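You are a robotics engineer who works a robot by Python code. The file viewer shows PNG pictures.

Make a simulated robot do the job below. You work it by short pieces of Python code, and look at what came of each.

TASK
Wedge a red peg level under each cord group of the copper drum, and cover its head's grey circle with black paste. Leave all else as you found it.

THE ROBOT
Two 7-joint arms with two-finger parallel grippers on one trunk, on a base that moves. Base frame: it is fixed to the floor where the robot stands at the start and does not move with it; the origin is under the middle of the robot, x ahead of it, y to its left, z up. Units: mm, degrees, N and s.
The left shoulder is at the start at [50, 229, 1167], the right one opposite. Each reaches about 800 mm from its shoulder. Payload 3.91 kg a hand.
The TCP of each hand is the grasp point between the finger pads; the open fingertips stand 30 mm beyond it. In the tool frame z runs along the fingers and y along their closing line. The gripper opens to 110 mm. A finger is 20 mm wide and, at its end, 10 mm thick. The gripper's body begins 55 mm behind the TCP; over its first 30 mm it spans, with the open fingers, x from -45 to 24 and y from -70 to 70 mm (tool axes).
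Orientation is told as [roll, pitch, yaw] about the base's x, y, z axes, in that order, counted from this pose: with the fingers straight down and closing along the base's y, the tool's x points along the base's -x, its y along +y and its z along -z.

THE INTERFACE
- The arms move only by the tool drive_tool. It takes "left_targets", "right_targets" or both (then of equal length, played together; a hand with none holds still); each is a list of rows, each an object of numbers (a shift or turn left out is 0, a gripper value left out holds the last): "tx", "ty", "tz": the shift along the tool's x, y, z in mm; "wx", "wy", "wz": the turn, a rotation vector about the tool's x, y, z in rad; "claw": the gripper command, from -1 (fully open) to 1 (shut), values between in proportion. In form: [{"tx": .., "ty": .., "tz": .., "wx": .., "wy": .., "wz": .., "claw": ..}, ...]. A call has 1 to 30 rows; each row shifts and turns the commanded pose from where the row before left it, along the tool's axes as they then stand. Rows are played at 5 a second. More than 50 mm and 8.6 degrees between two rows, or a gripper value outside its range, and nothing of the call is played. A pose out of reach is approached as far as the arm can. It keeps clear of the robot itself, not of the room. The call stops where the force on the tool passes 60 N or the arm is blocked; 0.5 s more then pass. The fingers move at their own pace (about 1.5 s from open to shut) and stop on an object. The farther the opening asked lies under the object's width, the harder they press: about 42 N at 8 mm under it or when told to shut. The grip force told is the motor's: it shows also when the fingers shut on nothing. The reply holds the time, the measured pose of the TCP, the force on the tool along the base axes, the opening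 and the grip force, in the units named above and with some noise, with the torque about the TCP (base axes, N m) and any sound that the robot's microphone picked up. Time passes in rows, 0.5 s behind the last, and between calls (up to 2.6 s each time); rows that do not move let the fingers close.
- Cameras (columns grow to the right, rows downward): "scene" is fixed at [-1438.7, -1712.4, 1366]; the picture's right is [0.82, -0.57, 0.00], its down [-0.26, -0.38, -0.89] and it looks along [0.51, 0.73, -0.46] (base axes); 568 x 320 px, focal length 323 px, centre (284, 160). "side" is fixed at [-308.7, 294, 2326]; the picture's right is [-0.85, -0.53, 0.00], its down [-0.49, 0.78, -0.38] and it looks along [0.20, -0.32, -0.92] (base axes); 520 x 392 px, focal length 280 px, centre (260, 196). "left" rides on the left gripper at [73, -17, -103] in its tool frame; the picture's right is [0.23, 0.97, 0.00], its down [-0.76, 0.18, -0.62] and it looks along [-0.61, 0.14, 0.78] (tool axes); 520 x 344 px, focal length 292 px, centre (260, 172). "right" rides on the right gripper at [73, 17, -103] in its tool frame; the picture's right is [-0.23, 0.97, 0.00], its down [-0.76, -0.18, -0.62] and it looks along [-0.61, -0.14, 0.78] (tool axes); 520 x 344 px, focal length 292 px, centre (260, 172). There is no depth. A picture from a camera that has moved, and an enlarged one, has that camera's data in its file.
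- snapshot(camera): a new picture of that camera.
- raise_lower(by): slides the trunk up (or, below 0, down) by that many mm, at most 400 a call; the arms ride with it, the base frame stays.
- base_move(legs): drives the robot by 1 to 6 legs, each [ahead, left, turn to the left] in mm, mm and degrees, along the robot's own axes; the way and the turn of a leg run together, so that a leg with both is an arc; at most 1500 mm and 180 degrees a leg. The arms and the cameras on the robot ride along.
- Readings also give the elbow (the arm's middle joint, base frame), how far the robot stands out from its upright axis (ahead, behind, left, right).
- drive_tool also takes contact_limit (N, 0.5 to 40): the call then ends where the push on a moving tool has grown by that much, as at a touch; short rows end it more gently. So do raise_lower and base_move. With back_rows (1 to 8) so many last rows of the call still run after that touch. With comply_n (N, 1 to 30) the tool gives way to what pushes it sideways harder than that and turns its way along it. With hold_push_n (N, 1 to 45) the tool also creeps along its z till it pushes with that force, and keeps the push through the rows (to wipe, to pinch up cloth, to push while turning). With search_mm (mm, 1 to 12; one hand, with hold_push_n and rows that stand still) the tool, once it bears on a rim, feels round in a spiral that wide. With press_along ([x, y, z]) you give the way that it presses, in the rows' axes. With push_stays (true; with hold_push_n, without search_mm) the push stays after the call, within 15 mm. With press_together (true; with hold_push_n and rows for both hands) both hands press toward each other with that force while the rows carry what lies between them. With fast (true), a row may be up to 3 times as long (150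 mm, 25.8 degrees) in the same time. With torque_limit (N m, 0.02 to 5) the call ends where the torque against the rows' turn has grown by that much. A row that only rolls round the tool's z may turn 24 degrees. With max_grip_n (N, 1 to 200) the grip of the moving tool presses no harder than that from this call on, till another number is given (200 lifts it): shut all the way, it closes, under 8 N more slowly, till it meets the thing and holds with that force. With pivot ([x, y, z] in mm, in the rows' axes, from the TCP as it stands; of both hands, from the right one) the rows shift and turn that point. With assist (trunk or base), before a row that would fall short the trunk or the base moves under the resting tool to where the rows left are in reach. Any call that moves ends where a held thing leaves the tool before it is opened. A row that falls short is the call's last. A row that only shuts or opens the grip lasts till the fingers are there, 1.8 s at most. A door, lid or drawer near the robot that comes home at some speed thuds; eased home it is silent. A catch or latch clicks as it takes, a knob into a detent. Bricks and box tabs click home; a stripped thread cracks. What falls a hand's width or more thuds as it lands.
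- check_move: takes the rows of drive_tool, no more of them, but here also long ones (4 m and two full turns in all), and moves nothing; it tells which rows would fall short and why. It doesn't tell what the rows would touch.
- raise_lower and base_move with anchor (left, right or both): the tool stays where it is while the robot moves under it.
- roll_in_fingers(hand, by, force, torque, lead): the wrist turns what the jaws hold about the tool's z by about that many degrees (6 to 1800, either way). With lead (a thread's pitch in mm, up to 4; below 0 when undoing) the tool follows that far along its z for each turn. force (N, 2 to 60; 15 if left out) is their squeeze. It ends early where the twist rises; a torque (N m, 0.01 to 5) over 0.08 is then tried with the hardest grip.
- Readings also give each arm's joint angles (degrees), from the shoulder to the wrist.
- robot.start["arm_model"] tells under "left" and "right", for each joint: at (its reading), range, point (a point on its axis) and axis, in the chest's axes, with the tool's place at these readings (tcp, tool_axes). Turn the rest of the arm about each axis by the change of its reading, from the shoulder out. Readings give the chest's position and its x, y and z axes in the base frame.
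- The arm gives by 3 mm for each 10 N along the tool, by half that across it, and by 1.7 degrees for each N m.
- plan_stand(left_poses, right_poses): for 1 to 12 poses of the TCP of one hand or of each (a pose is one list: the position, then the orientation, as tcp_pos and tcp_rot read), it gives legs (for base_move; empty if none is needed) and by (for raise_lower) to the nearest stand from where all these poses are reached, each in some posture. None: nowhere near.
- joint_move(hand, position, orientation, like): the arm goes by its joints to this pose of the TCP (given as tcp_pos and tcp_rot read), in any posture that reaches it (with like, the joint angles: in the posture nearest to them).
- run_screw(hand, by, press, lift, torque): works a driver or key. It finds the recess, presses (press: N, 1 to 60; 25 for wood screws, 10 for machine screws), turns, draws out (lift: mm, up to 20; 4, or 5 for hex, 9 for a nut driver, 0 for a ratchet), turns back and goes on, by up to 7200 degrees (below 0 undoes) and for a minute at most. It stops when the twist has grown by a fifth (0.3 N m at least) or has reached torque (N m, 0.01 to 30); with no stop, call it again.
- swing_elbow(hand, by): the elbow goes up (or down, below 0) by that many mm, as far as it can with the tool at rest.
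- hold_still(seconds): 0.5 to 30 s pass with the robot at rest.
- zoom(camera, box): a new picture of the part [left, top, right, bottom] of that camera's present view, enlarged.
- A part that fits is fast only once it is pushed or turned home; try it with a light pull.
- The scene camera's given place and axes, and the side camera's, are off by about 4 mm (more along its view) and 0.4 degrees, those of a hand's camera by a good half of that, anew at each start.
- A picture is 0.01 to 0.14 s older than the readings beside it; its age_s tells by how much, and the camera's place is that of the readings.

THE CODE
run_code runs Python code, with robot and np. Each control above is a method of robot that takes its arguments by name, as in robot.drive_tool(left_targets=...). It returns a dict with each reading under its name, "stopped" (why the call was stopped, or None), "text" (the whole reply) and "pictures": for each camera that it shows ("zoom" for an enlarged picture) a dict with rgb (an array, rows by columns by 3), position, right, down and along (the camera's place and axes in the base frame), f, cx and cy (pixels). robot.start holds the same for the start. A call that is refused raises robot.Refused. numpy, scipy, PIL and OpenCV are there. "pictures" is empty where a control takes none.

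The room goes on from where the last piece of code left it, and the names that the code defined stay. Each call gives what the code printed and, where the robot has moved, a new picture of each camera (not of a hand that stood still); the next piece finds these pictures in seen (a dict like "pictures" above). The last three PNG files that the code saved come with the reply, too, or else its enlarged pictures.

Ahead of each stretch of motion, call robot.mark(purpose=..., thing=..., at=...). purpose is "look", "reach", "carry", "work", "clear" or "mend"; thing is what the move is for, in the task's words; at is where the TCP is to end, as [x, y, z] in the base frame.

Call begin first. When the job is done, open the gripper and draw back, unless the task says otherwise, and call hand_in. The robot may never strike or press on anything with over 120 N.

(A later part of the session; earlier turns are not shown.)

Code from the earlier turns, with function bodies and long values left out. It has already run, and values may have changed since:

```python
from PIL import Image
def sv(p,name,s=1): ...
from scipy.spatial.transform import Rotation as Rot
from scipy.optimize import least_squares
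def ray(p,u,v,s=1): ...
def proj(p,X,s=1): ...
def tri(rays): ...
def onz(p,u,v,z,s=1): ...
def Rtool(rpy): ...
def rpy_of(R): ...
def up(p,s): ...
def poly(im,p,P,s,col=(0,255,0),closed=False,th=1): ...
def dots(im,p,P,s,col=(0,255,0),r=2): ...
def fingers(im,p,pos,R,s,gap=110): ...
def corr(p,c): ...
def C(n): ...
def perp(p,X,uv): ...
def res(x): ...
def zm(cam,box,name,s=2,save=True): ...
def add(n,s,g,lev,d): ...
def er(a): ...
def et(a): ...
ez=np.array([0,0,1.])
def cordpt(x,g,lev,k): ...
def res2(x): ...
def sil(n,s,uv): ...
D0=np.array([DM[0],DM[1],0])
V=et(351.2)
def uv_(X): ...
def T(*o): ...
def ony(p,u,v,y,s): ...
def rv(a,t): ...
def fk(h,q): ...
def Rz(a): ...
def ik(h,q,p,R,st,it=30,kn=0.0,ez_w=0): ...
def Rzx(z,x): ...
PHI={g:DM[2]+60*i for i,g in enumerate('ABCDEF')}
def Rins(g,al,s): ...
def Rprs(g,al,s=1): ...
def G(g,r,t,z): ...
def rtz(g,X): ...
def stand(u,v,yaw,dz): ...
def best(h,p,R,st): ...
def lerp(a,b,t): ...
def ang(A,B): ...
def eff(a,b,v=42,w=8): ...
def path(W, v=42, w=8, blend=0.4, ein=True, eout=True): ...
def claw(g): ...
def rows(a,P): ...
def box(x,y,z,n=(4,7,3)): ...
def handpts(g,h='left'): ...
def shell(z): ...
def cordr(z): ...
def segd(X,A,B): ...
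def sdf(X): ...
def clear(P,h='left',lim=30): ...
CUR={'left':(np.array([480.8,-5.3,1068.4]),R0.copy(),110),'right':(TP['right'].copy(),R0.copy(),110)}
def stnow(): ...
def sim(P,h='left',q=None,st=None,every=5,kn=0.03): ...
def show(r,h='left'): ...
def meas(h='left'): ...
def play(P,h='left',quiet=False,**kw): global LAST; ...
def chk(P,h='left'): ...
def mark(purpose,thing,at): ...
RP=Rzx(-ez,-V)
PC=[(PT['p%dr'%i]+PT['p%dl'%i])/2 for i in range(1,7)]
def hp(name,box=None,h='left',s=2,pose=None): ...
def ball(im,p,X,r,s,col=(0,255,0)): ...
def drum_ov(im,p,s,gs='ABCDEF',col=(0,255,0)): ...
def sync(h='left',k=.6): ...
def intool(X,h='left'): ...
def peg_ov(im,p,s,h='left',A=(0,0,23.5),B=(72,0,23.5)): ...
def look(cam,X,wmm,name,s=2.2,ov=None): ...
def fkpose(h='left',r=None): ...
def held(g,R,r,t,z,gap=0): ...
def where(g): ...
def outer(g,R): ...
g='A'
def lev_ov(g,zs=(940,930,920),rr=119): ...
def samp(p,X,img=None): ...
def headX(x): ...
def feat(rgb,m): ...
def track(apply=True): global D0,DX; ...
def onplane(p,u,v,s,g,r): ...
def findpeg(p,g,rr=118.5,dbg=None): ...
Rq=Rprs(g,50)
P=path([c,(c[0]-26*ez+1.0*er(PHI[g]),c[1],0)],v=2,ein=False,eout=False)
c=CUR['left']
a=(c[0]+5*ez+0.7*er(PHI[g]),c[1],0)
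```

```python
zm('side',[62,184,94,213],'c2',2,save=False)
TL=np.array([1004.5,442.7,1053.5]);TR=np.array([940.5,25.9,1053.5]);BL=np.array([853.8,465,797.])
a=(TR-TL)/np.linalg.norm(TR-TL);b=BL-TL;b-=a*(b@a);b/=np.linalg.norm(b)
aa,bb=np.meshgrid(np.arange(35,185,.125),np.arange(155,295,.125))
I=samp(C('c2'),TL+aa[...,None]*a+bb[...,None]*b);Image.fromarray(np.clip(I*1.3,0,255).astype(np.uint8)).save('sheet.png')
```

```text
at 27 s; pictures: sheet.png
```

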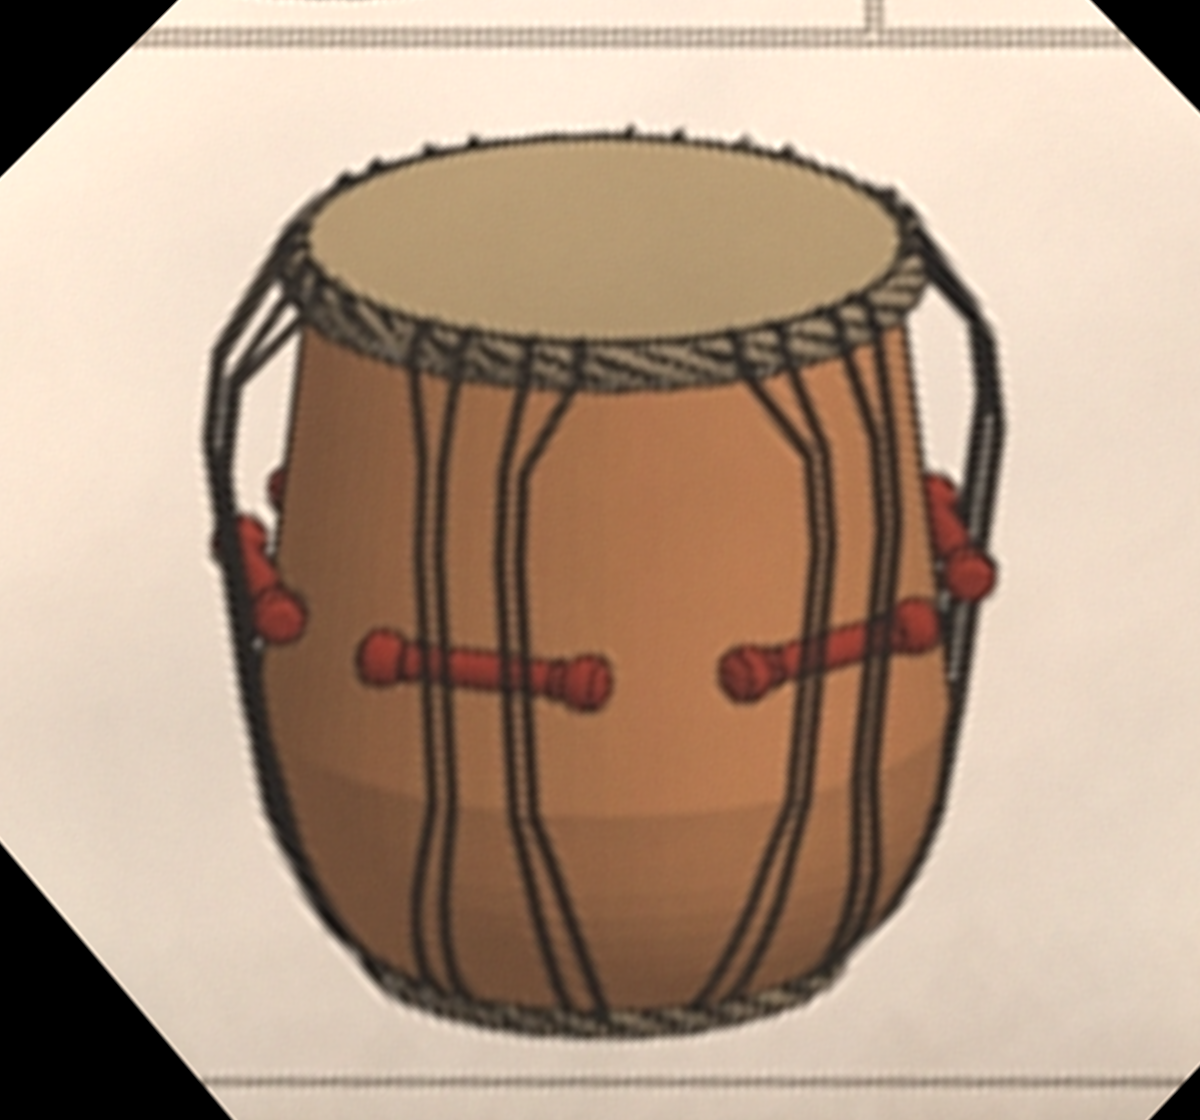

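```python
def L(k,r,t,z): return r*er(60*k)+t*et(60*k)+(z-940)*ez
top=lambda k,t:L(k,np.sqrt(106.7**2-t*t),t,1051.5)
pts=[(top(0,-28.4),(418,322)),(top(0,-12),(464,333)),(top(0,12),(531,341)),(top(0,28.4),(581,343)),
(top(1,-28.4),(735,336)),(top(1,-12),(780,327)),(top(1,12),(833,312)),(top(1,28.4),(865,297)),
(top(3,-28.4),(788,150)),(top(3,-12),(745,140)),(top(3,12),(680,132)),(top(3,28.4),(631,129)),
(top(4,-28.4),(473,140)),(top(4,-12),(429,148)),(top(4,12),(376,164)),(top(4,28.4),(343,179)),
(L(0,129.4,18,1012.8),(526,473)),(L(1,129.4,-18,1012.8),(810,457)),(L(5,129.4,18,1012.8),(233,387)),(L(5,129.4,-18,1012.8),(216,352)),
(L(0,119.4,18,885),(535,820)),(L(0,119.4,-18,885),(432,812)),(L(1,119.4,-18,885),(790,800))]
X=np.array([p[0] for p in pts]);q=np.array([p[1] for p in pts],float)
def pj(x,X):
    Y=Rot.from_rotvec(x[:3]).apply(X);w=1+x[3]*Y[:,2]/1000
    return np.c_[x[4]*Y[:,0]/w+x[6]+x[8]*Y[:,1],x[5]*Y[:,1]/w+x[7]]
R_=np.array([et(20),-ez,-er(20)]);x0=np.r_[(Rot.from_rotvec([.35,0,0])*Rot.from_matrix(R_)).as_rotvec(),0.3,2.9,2.9,605,540,0]
s3=least_squares(lambda x:(pj(x,X)-q).ravel(),x0);print(s3.x,s3.fun)
for k,t,uv in[(0,-36,(383,658)),(0,36,(587,683)),(1,-36,(747,673)),(1,36,(916,625)),(2,-36,(969,574)),(5,36,(279,617))]:
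    s4=least_squares(lambda y:pj(s3.x,L(k,119,y[0],y[1])[None])[0]-uv,[t,935]);print(k,s4.x)
```

```text
[  1.2   1.8  -1.2  -0.    3.    3.  604.4 548.3  -0. ] [ 2.9  3.3 -0.6  0.7 -0.7  0.7 -1.7  1.2  1.1 -1.8 -0.6 -1.1  1.  -1.7  0.3  0.1  0.7 -1.   1.1  0.5 -1.   0.5 -1.1  1.  -0.4  0.   0.2  0.4 -1.5
  0.1  0.2 -1.7 -2.7  0.5  0.3 -1.6  2.2 -0.1  0.5 -0.6 -1.9  0.2  0.7 -3.7  1.1  4. ]
0 [-36.  936.6]
0 [ 37.1 936.3]
1 [-37.1 936.3]
1 [ 37.1 936.2]
2 [-31.5 934. ]
5 [ 44.2 938.8]
at 27 s; pictures: none, as the robot has not moved
```

```python
sync(k=1)
mark('work','red peg',held(g,Rq,119,0,933)[0])
c=CUR['left'];dn=(c[1].T@(-ez+0.08*er(PHI[g]))).tolist()
r=robot.drive_tool(left_targets=[{}]*8,hold_push_n=35,press_along=dn);LAST=r;show(r);where(g)
findpeg(hp('h1'),g,119,dbg='fp');track(False)
```

```text
stop: None | t 29.2 pos [503.7, 43.8, 947.4] rot [0.2, -55.0, -8.5] F [-2.3, 3.2, 35.4] T [0.02, -0.61, -0.04] gap 86.6 41.4 q [107.0, 16.6, -130.2, 115.3, -152.7, 64.9, -59.5] elb [339.6, 303.5, 1243.6] chest [-3.0, 0.1, 1165.2]
   ['left_mean force: [-1.74, 1.93, 21.16]', 'right_mean force: [-0.14, -0.12, 0.17]', "left joints allow a turn about the tool's z of: [130.0, -270.0]"]
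   knob [118.6   0.3 933.9] F(r,t,z) [ 2.  -1.6 21.2]
peg A knobs(t,z,r) [-37.2 934.5   7. ] [ 35.5 934.8   7.1] mid [ -0.9 934.6] tilt 0.3
drum dx,dy,dyaw [0.26, -0.28, 0.22] seen 0.97 corr 0.97
at 29 s; pictures: scene, left, side, h1.png, fp.png
```

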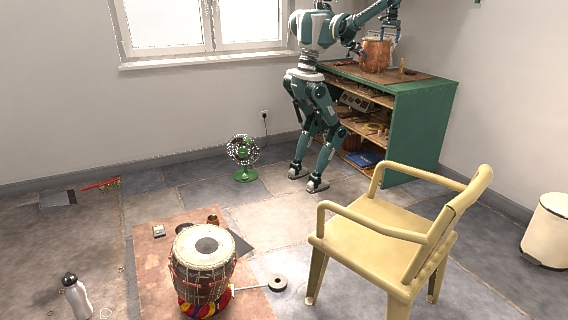

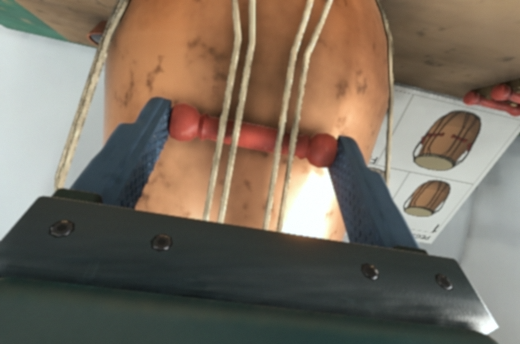

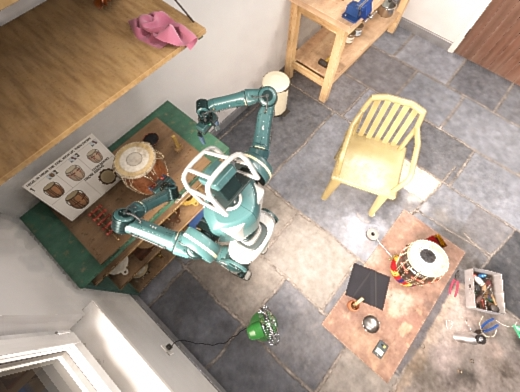

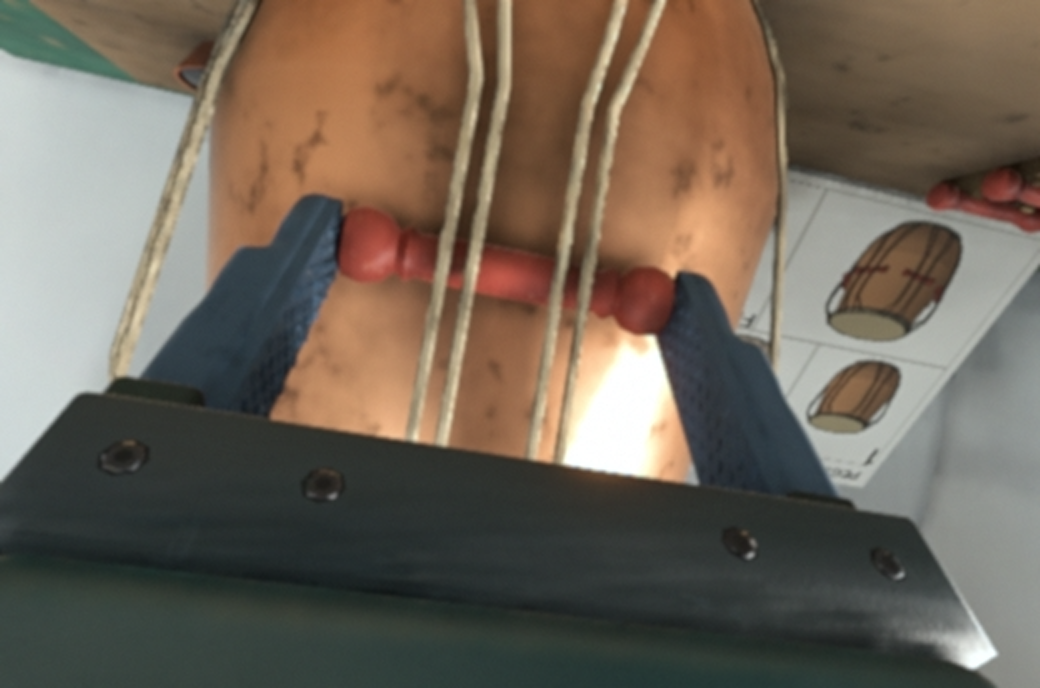

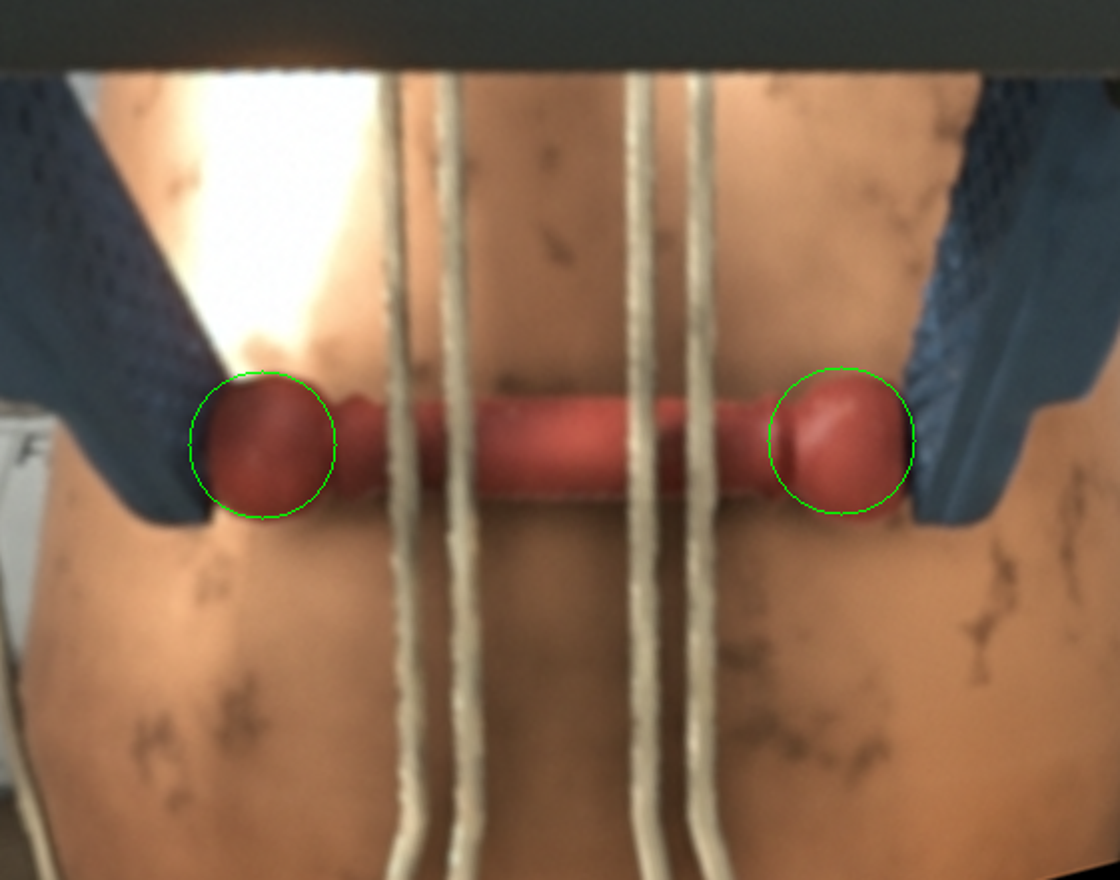

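```python
def knobz():
    p=look('scene',G('A',118,0,950),220,'sv');a=p['rgb'].astype(float);q=proj(p,G('A',119,-36,934));yy,xx=np.mgrid[:a.shape[0],:a.shape[1]]
    m=(a[...,0]>1.6*a[...,1])&((a[...,1]-a[...,2])<.2*(a[...,0]-a[...,2]))&(np.abs(yy-q[1])<45)&(xx<q[0]+2)&(xx>q[0]-30)
    return -yy[m].mean()*220/568/.95
z0=knobz();pm,Rm=meas();CUR['left']=(pm,Rm,0)
for i in range(6):
    c=CUR['left'];f=LAST.get('left_mean force',[0,0,0])[2];st_=1.0 if i==0 else float(np.clip((f+1.5)*.45,.6,8))
    a=(c[0]+st_*ez,c[1],0);r=play([a,a,a],quiet=True);dz=knobz()-z0
    print(i,'step %.1f'%st_,'F',rtz(g,D0+np.array(r['left_mean force'])),r['left_wrist_force'],r['left_wrist_torque'],'peg dz %.2f'%dz,r['left_tcp_pos'],r['left_tcp_rot'])
    if r['left_mean force'][2]<-1.5 or dz>2.5: break
```

```text
0 step 1.0 F [ 2.  -2.3 31.2] [-1.7, 2.7, 31.3] [-0.04, -0.52, -0.05] peg dz -0.32 [503.8, 43.8, 947.2] [0.1, -54.6, -8.5]
1 step 8.0 F [-0.2  0.3 17.5] [1.2, 0.2, 16.6] [-0.08, -0.31, -0.09] peg dz -0.28 [504.1, 43.7, 947.5] [0.0, -53.6, -8.5]
2 step 8.0 F [-1.6  0.4  1.6] [0.3, 1.6, 1.9] [-0.02, -0.04, -0.3] peg dz -0.29 [504.1, 42.5, 948.0] [-0.1, -52.4, -8.6]
3 step 1.4 F [-2.4  0.7  2.5] [2.9, 0.1, 2.4] [-0.07, -0.1, -0.32] peg dz -0.13 [504.1, 42.6, 948.2] [-0.1, -52.4, -8.6]
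4 step 1.8 F [-2.8  1.3 -0.7] [2.4, -1.8, -2.2] [-0.06, -0.04, -0.27] peg dz 0.07 [504.2, 42.6, 948.5] [0.0, -52.1, -8.5]
5 step 0.6 F [-3.1  1.3 -0.6] [2.7, -2.3, -0.4] [-0.01, -0.05, -0.25] peg dz 0.32 [503.6, 43.7, 949.9] [-0.1, -52.1, -8.5]
at 33 s; pictures: scene, right, side, sv.png
```

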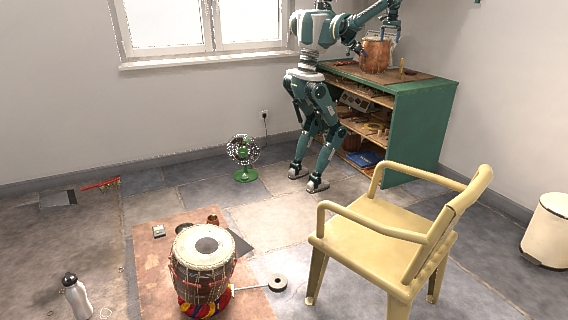

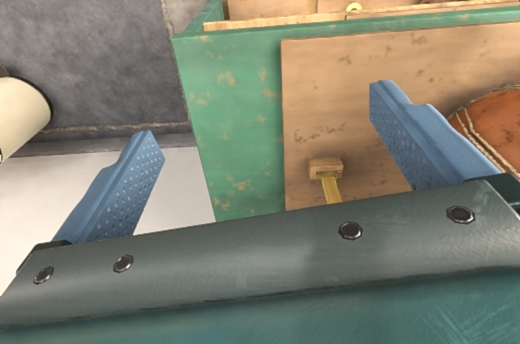

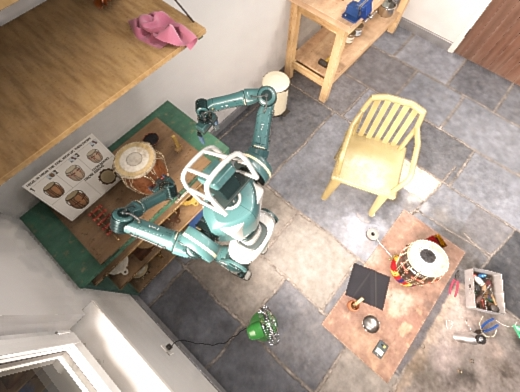

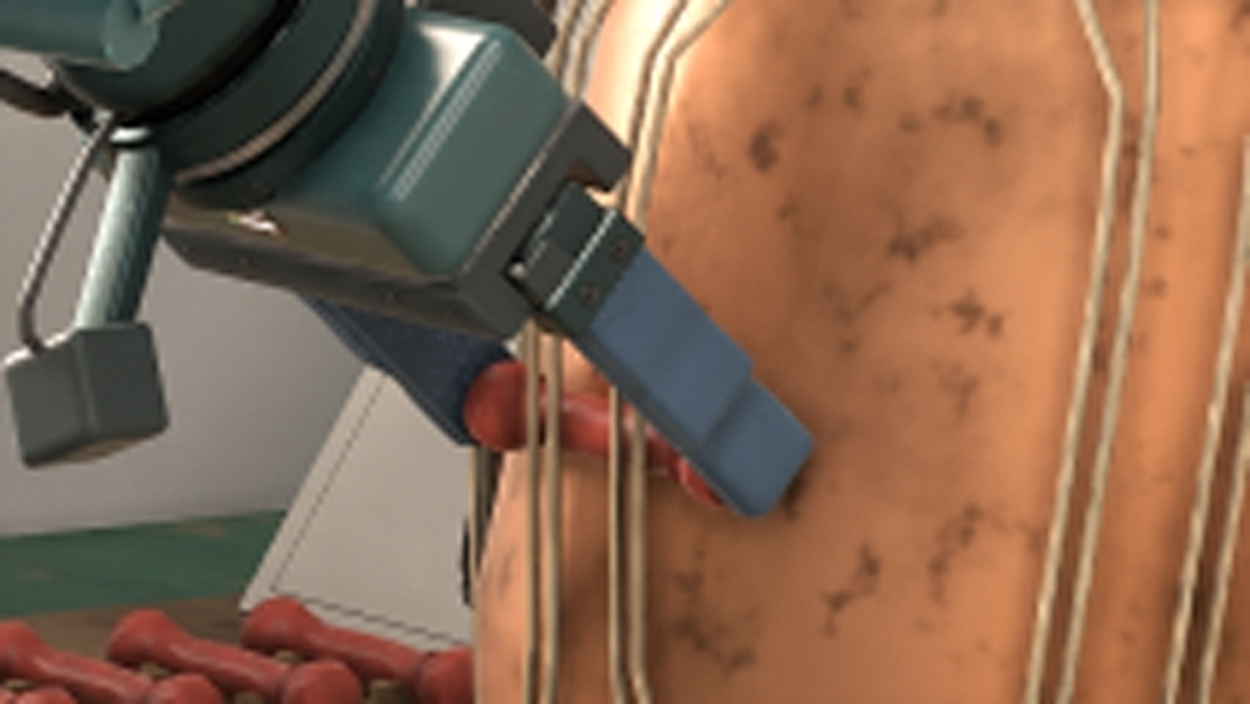

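```python
track()
def handpts(g,h='left'):
    g=max(g,17)/2;F=np.vstack([box((-10,10),(g,g+10),(3,30),(3,2,5)),box((-12,12),(g,g+16),(-55,5),(3,2,7))]);F=np.vstack([F,F*[1,-1,1]])
    B=np.vstack([box((-24,24),(-max(58,g+15),max(58,g+15)),(-75,-55),(4,13,2)),box((-28,28),(-55,55),(-112,-75),(2,5,2)),box((-47,-24),(-20,20),(-105,-60),(2,5,3))])
    Wr=np.array([[0,0,-135],[0,0,-190]]);Cm=np.array([[78,-18 if h=='left' else 18,-110]])
    return {'fing':(F,0),'body':(B,0),'wrist':(Wr,np.array([42,58])),'cam':(Cm,22)}
def pegclear(P,sx=1):
    m={}
    for i,(p,R,g) in enumerate(P):
        X=p+np.array([[x*sx,0,23.5] for x in(0,18,27,36,45,54,72)])@R.T
        for o,d in sdf(X).items():
            d=(d-np.array([9.3,6.5,6.5,6.5,6.5,6.5,9.3])).min()
            if d<m.get(o,(30,))[0]: m[o]=(round(float(d),1),i)
    return m
pm,Rm=meas();c=(pm,Rm,87)
kn=PC[1]-36*V
a=(c[0],c[1],108)
Pa=path([a,(a[0]-45*Rm[:,2],Rm,108),(np.array([490,200,965.]),lerp(a,(a[0],RP,0),.55)[1],60),(kn+70*ez,RP,32),(kn+23.5*ez,RP,32)],v=38)
print(len(Pa),clear(Pa));q=sim(Pa)
for al in(80,):
    R=Rins('F',al,1);pre=held('F',R,118,112,995);s0=(kn+23.5*ez,RP,0)
    Pb=path([s0,(s0[0]+60*ez,RP,0),held('F',lerp(s0,pre,.85)[1],165,122,985),pre],v=38)
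    Pc=path([pre,held('F',R,118,37,995)])+path([held('F',R,118,37,995),held('F',R,119,37,925)])
    print(al,len(Pb),clear(Pb+Pc),pegclear(Pb));sim(Pb+Pc,q=q,every=3)
    CUR['left']=c;chk(Pa+Pb+Pc)
```

```text
drum dx,dy,dyaw [0.29, -0.26, 0.21] seen 0.97 corr 0.97
17 {('fing', 'shell'): (20.7, 0), ('fing', 'cord'): (2.7, 3), ('fing', 'board'): (13.4, 16)}
   4 [ 107.7   32.5 -119.5  122.2 -130.9   71.1  -61.7] e0 elb [ 311.4  381.3 1238.7] clr 140
   9 [ 100.4   45.2 -111.2  104.  -107.1   71.8  -66. ] e0 elb [ 279.7  436.  1200.4] clr 113
   14 [  83.5   32.7 -101.8   45.7  -83.2   75.2  -86.2] e0 elb [ 319.9  380.1 1130.6] clr 133
   16 [  79.5   30.5 -100.4   41.3  -84.1   72.8  -88.1] e0 elb [ 322.3  369.7 1111.4] clr 129
80 16 {('fing', 'board'): (28.1, 0), ('fing', 'cord'): (5.5, 21), ('fing', 'shell'): (1.5, 23)} {'board': (25.3, 0), 'cord': (26.4, 15)}
   2 [ 85.9  40.8 -97.5  61.1 -85.7  74.1 -82.5] e0 elb [ 297.4  416.7 1145.2] clr 144
   5 [ 82.9  56.3 -91.6  89.5 -87.2  57.8 -83.2] e0 elb [ 237.6  475.9 1141.9] clr 169
   8 [ 75.9  65.9 -86.  106.3 -84.3  39.5 -93.9] e0 elb [ 191.   503.9 1131.6] clr 194
   11 [  64.2   70.1  -78.6  115.8  -67.8   23.  -121.9] e0 elb [ 163.7  513.8 1115.1] clr 210
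   14 [  44.6   59.1  -57.9  109.1  -48.2   26.1 -156.6] e0 elb [ 180.1  486.3 1049.4] clr 172
   17 [  41.9   50.6  -48.3   97.   -50.6   37.  -159.1] e0 elb [ 199.4  459.2 1019.6] clr 149
   20 [  40.3   44.4  -42.    87.7  -54.2   44.6 -161. ] e0 elb [211.1 436.3 999. ] clr 143
   23 [  32.7   38.   -35.3   81.5  -58.1   49.1 -167.9] e0 elb [200.2 410.8 963. ] clr 116
every row is in reach
at 33 s; pictures: scene, side, 105_zoom.png
```

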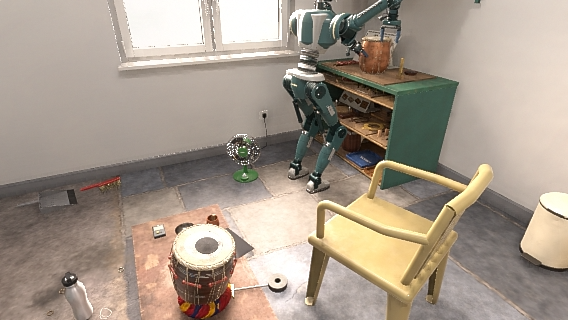

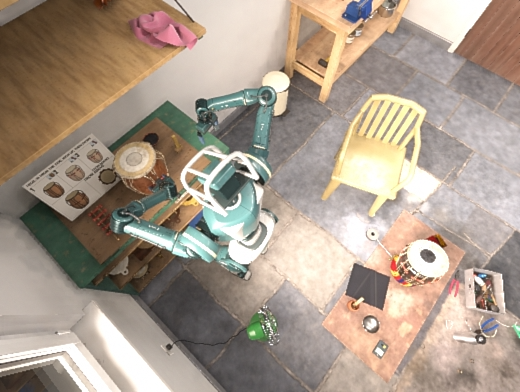

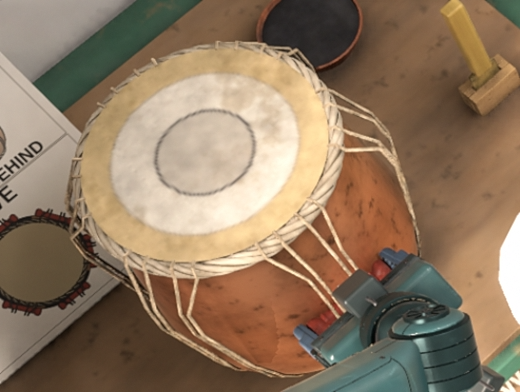

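```python
pm,Rm=meas();CUR['left']=(pm,Rm,0)
a=(pm-5*ez,Rm,0);b=(pm-5*ez,Rm,106)
r=play([a,a,b]);where('A');sync(k=1)
def pose_est(h='left'):
    pm,Rm=meas(h);pf,Rf=fkpose(h);return (pm+pf)/2,lerp((pm,Rm,0),(pf,Rf,0),.3)[1]
def sync(h='left',k=1):
    p,R=pose_est(h);c=CUR[h];CUR[h]=lerp(c,(p,R,c[2]),k)
print(meas()[0],fkpose()[0]);sync()
mark('reach','red peg',kn+23.5*ez)
a=CUR['left'];Rm=a[1]
Pa=path([a,(a[0]-75*Rm[:,2],Rm,106,.3),(np.array([475,200,968.]),lerp(a,(a[0],RP,0),.6)[1],55),(kn+72*ez,RP,32),(kn+23.5*ez,RP,32)],v=38)
cl=clear(Pa);print(cl)
def grip(kn,R=RP):
    sync();print('  grip err',kn+23.5*ez-CUR['left'][0]);return play([(kn+23.5*ez,R,CUR['left'][2]),(kn+23.5*ez,R,0)])
if cl.get(('fing','cord'),(30,))[0]>12:
    r=play(Pa)
    if not r['stopped']: r=grip(kn)
p=hp('h1');im=up(p,2);peg_ov(im,p,2,B=(-72,0,23.5));Image.fromarray(im).save('h1.png')
look('scene',G('A',118,0,950),220,'sv',ov=lambda im,p,s:[ball(im,p,G('A',119,t,934),9.3,s) for t in(-36,36)]);track()
```

```text
stop: None | t 34.5 pos [502.5, 45.0, 944.6] rot [0.3, -52.0, -8.7] F [-0.3, 0.7, -0.2] T [-0.06, 0.02, 0.0] gap 105.7 0.0 q [107.9, 16.7, -129.9, 115.1, -148.8, 62.9, -61.7] elb [340.7, 303.7, 1247.6] chest [1.0, -0.1, 1165.6]
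   ['left_mean force: [0.27, -0.03, 2.34]', 'right_mean force: [-0.32, 0.33, -0.04]', "left joints allow a turn about the tool's z of: [130.0, -270.0]"]
   off [-1.1  1.3 -0.3] 0.3
   knob [120.7  -0.3 930.1] F(r,t,z) [-0.3 -0.   2.3]
[502.5  45.  944.6] [504.2  44.2 944.8]
{('fing', 'shell'): (20.2, 0), ('fing', 'cord'): (19.3, 4), ('fing', 'board'): (13.4, 17)}
stop: None | t 38.7 pos [608.9, 336.5, 835.4] rot [0.2, 0.4, 81.3] F [0.1, 0.4, 0.8] T [0.05, -0.02, 0.0] gap 30.8 0.0 q [84.0, 28.7, -114.7, 40.1, -71.3, 68.7, -89.8] elb [330.4, 364.6, 1129.9] chest [-0.2, 0.3, 1167.4]
   ["left joints allow a turn about the tool's z of: [80.0, -260.0]"]
   off [0.6 0.4 1. ] 0.5
  grip err [-0.2 -0.1 -1.1]
stop: None | t 39.4 pos [609.0, 337.1, 835.0] rot [-0.2, -0.3, 81.3] F [0.4, 0.7, 1.0] T [-0.02, 0.0, 0.01] gap 17.0 41.7 q [84.2, 28.9, -115.0, 40.8, -71.9, 68.1, -89.1] elb [327.5, 362.9, 1131.2] chest [-0.2, 0.3, 1167.4]
   ["left joints allow a turn about the tool's z of: [80.0, -260.0]"]
   off [0.7 1.  0.6] 0.4
drum dx,dy,dyaw [0.29, -0.27, 0.21] seen 0.98 corr 0.97
at 39 s; pictures: scene, left, side, h1.png, sv.png
```

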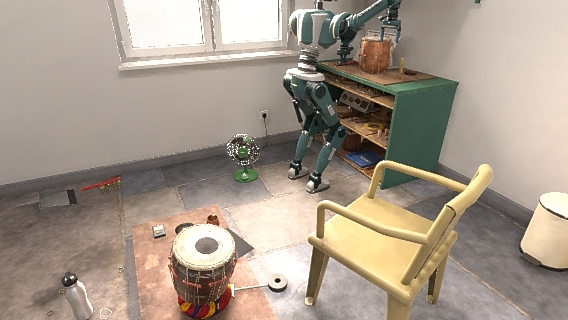

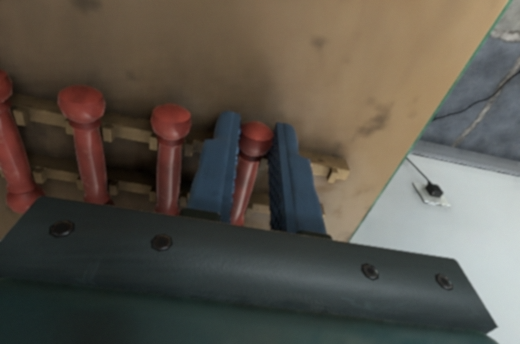

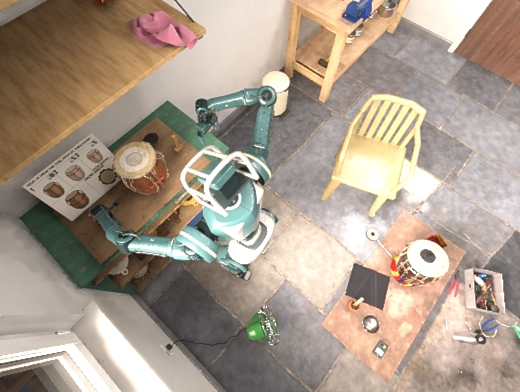

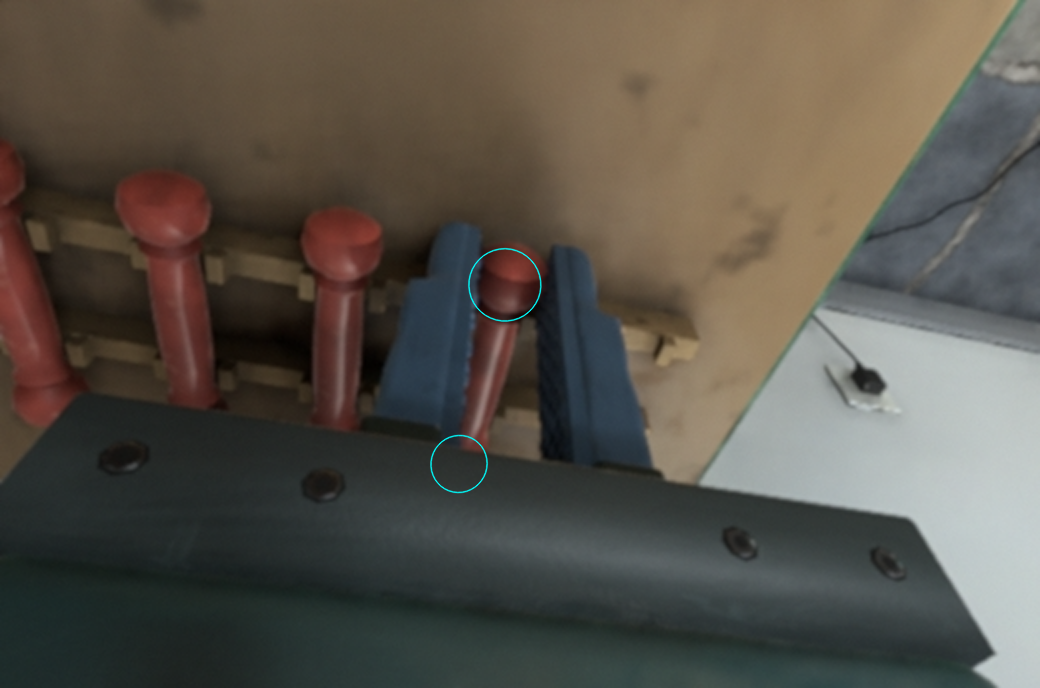

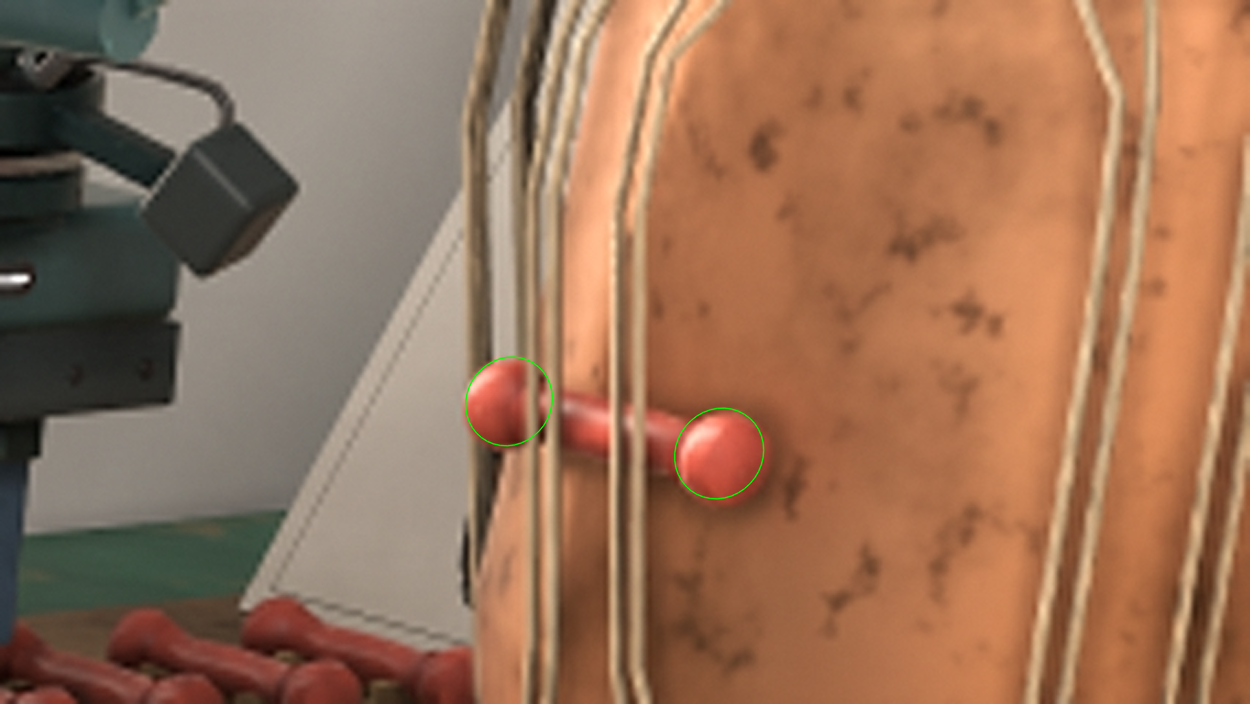

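```python
g='F';sync(k=.6);R=Rins(g,80,1);pre=held(g,R,118,112,995);s0=CUR['left']
mark('carry','red peg',held(g,R,118,37,995)[0])
Pb=path([s0,(s0[0]+60*ez,s0[1],0),held(g,lerp(s0,pre,.85)[1],165,122,985),pre],v=38)
r=play(Pb);where(g)
pv=lambda im,p,s:(peg_ov(im,p,s,B=(-72,0,23.5)),drum_ov(im,p,s,g))
p=hp('h1');im=up(p,2);pv(im,p,2);Image.fromarray(im).save('h1.png')
look('scene',G(g,118,50,990),220,'sv',ov=pv);look('side',G(g,118,40,990),260,'ov',ov=pv)
pe,Re=pose_est();print(rtz(g,pe+Re@np.array([-72,0,23.5])))
```

```text
stop: None | t 43.1 pos [483.0, 113.4, 997.5] rot [-80.1, -0.1, 21.4] F [-0.4, 0.6, -0.7] T [-0.03, -0.02, 0.06] gap 17.0 42.2 q [48.7, 58.6, -63.7, 107.3, -38.4, 24.7, -166.9] elb [188.0, 486.4, 1056.7] chest [-0.2, 0.4, 1166.6]
   ["left joints allow a turn about the tool's z of: [30.0, -360.0]"]
   off [-1.4 -1.1 -1.6] 0.2
   knob [117.5 113.7 993.5] F(r,t,z) [ 0.7  0.2 -0.7]
[117.9  41.6 993.7]
at 43 s; pictures: scene, left, side, h1.png, sv.png, ov.png
```

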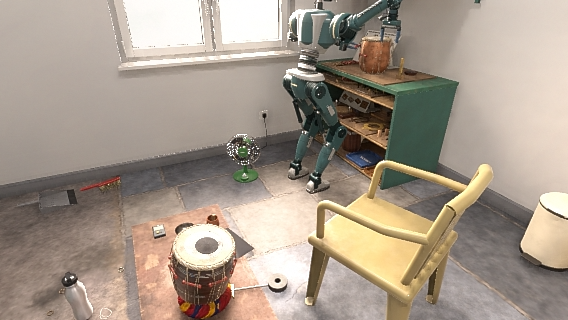

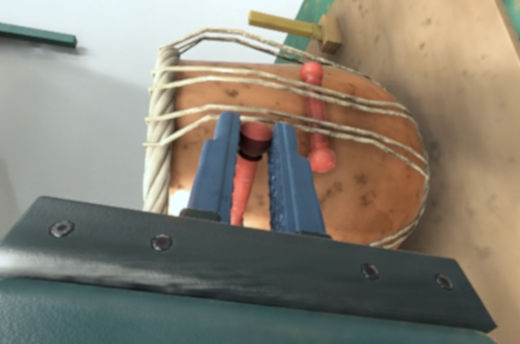

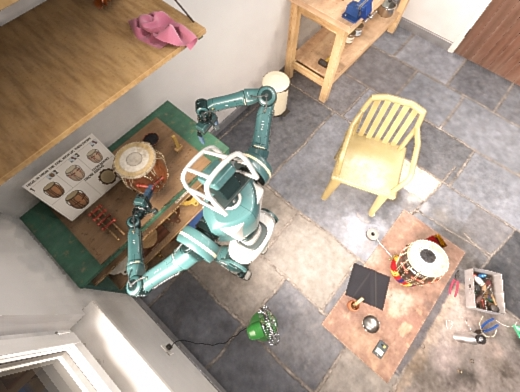

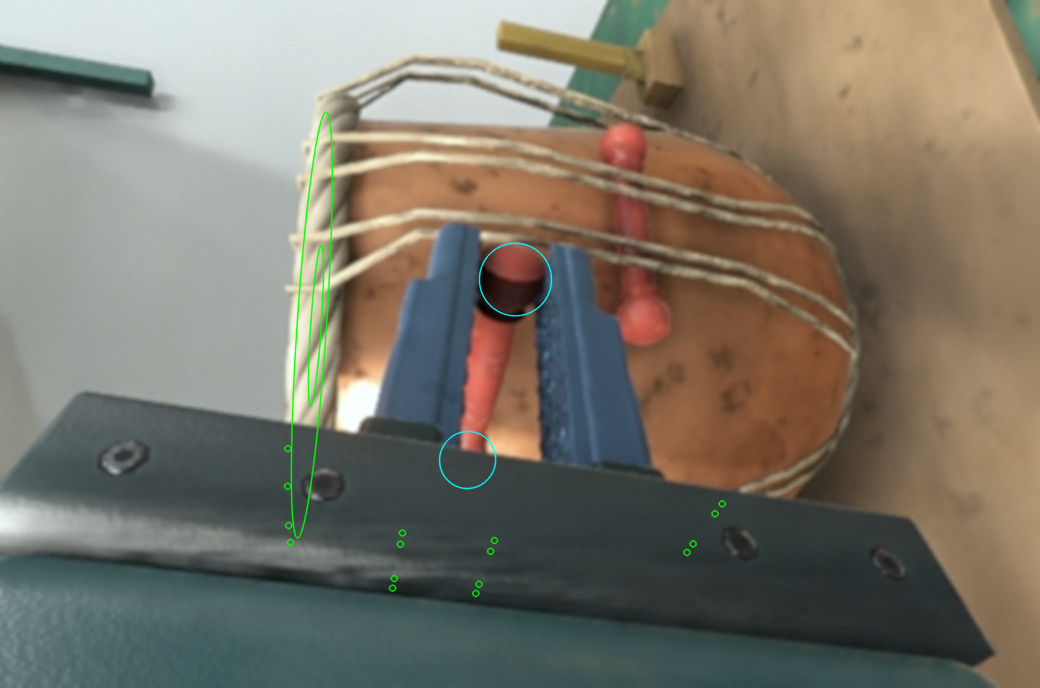

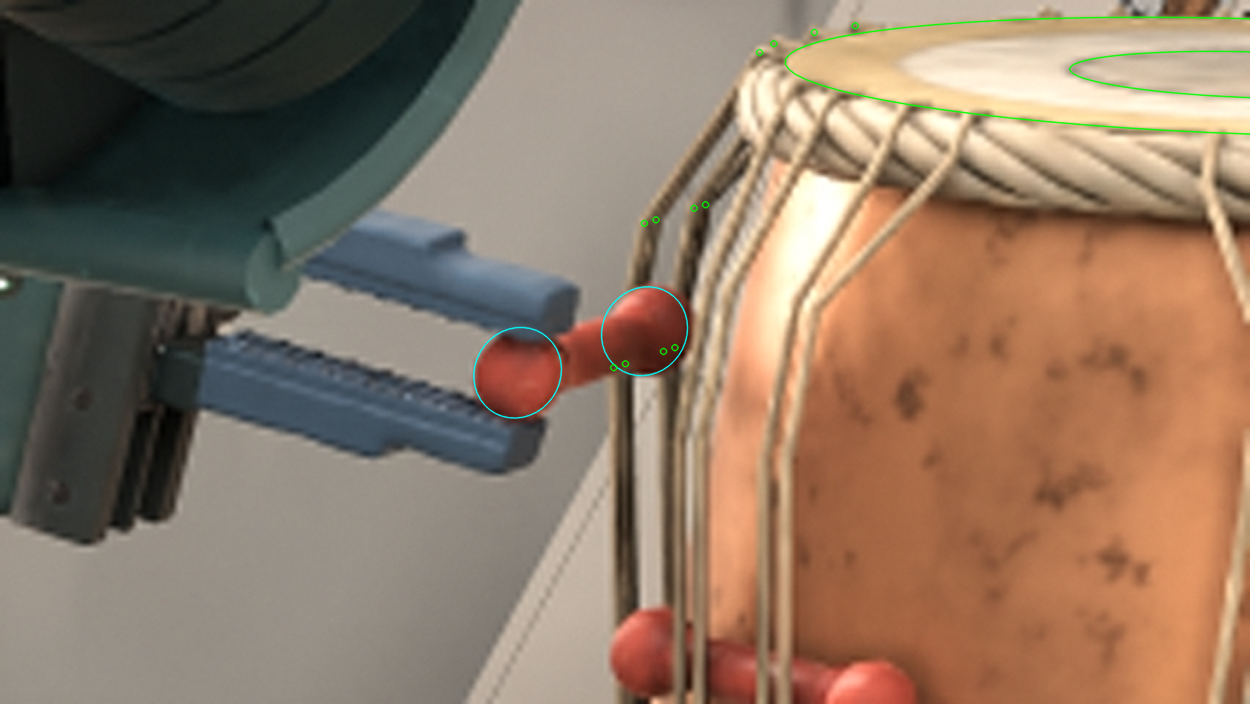

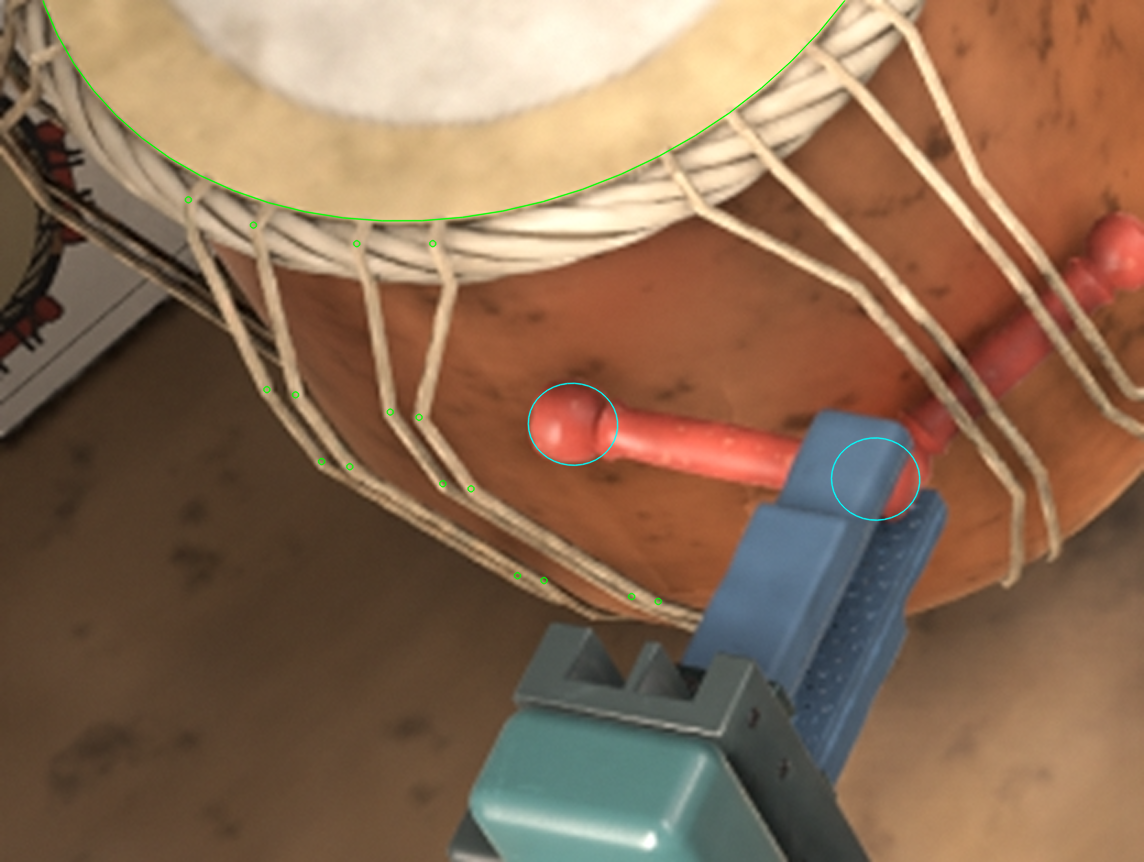

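```python
sync()
mark('work','red peg',held(g,R,119,37,933)[0])
P=path([CUR['left'],held(g,R,118,100,994.5),held(g,R,118,37,994.5)+(.12,),held(g,R,119.2,37,924)],v=5.2,ein=False,eout=False)
print(len(P),clear(P),pegclear(P[:-4],-1));chk(P)
t_=robot.check_move(left_targets=rows(CUR['left'],P))['text']
if 'every row' in t_:
    r=play(P,contact_limit=4);where(g);track()
    findpeg(hp('h1'),g,119,dbg='fp');look('side',G(g,118,20,960),260,'ov',ov=pv)
```

```text
28 {('fing', 'cord'): (5.5, 19), ('fing', 'shell'): (1.6, 27)} {'shell': (1.5, 23), 'cord': (0.9, 23)}
every row is in reach
stop: stopped in row 28 (left hand): the force on the tool changed by as much as was asked; the commanded pose now lies on the row's line, as far along as the tool got | t 49.3 pos [553.8, 143.1, 938.8] rot [-80.0, -0.3, 21.7] F [-1.5, 0.5, 1.3] T [-0.01, -0.05, 0.03] gap 17.0 41.6 q [36.5, 41.9, -42.2, 82.8, -51.7, 45.0, -169.7] elb [201.7, 425.7, 984.6] chest [-0.2, 0.4, 1167.1]
   ["left joints allow a turn about the tool's z of: [10.0, -360.0]", "stopped in row 28 (left hand): the force on the tool changed by as much as was asked; the commanded pose now lies on the row's line, as far along as the tool got"]
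   off [-0.1  0.2 10.7] 0.5
   knob [119.4  36.8 934.7] F(r,t,z) [1.  1.2 1.3]
drum dx,dy,dyaw [0.29, -0.27, 0.21] seen 0.97 corr 0.97
peg F knobs(t,z,r) [  0.  935.1   0. ] [ 40.1 934.5   6. ] mid [ 20.1 934.8] tilt -0.9
at 49 s; pictures: scene, left, side, h1.png, fp.png, ov.png
```

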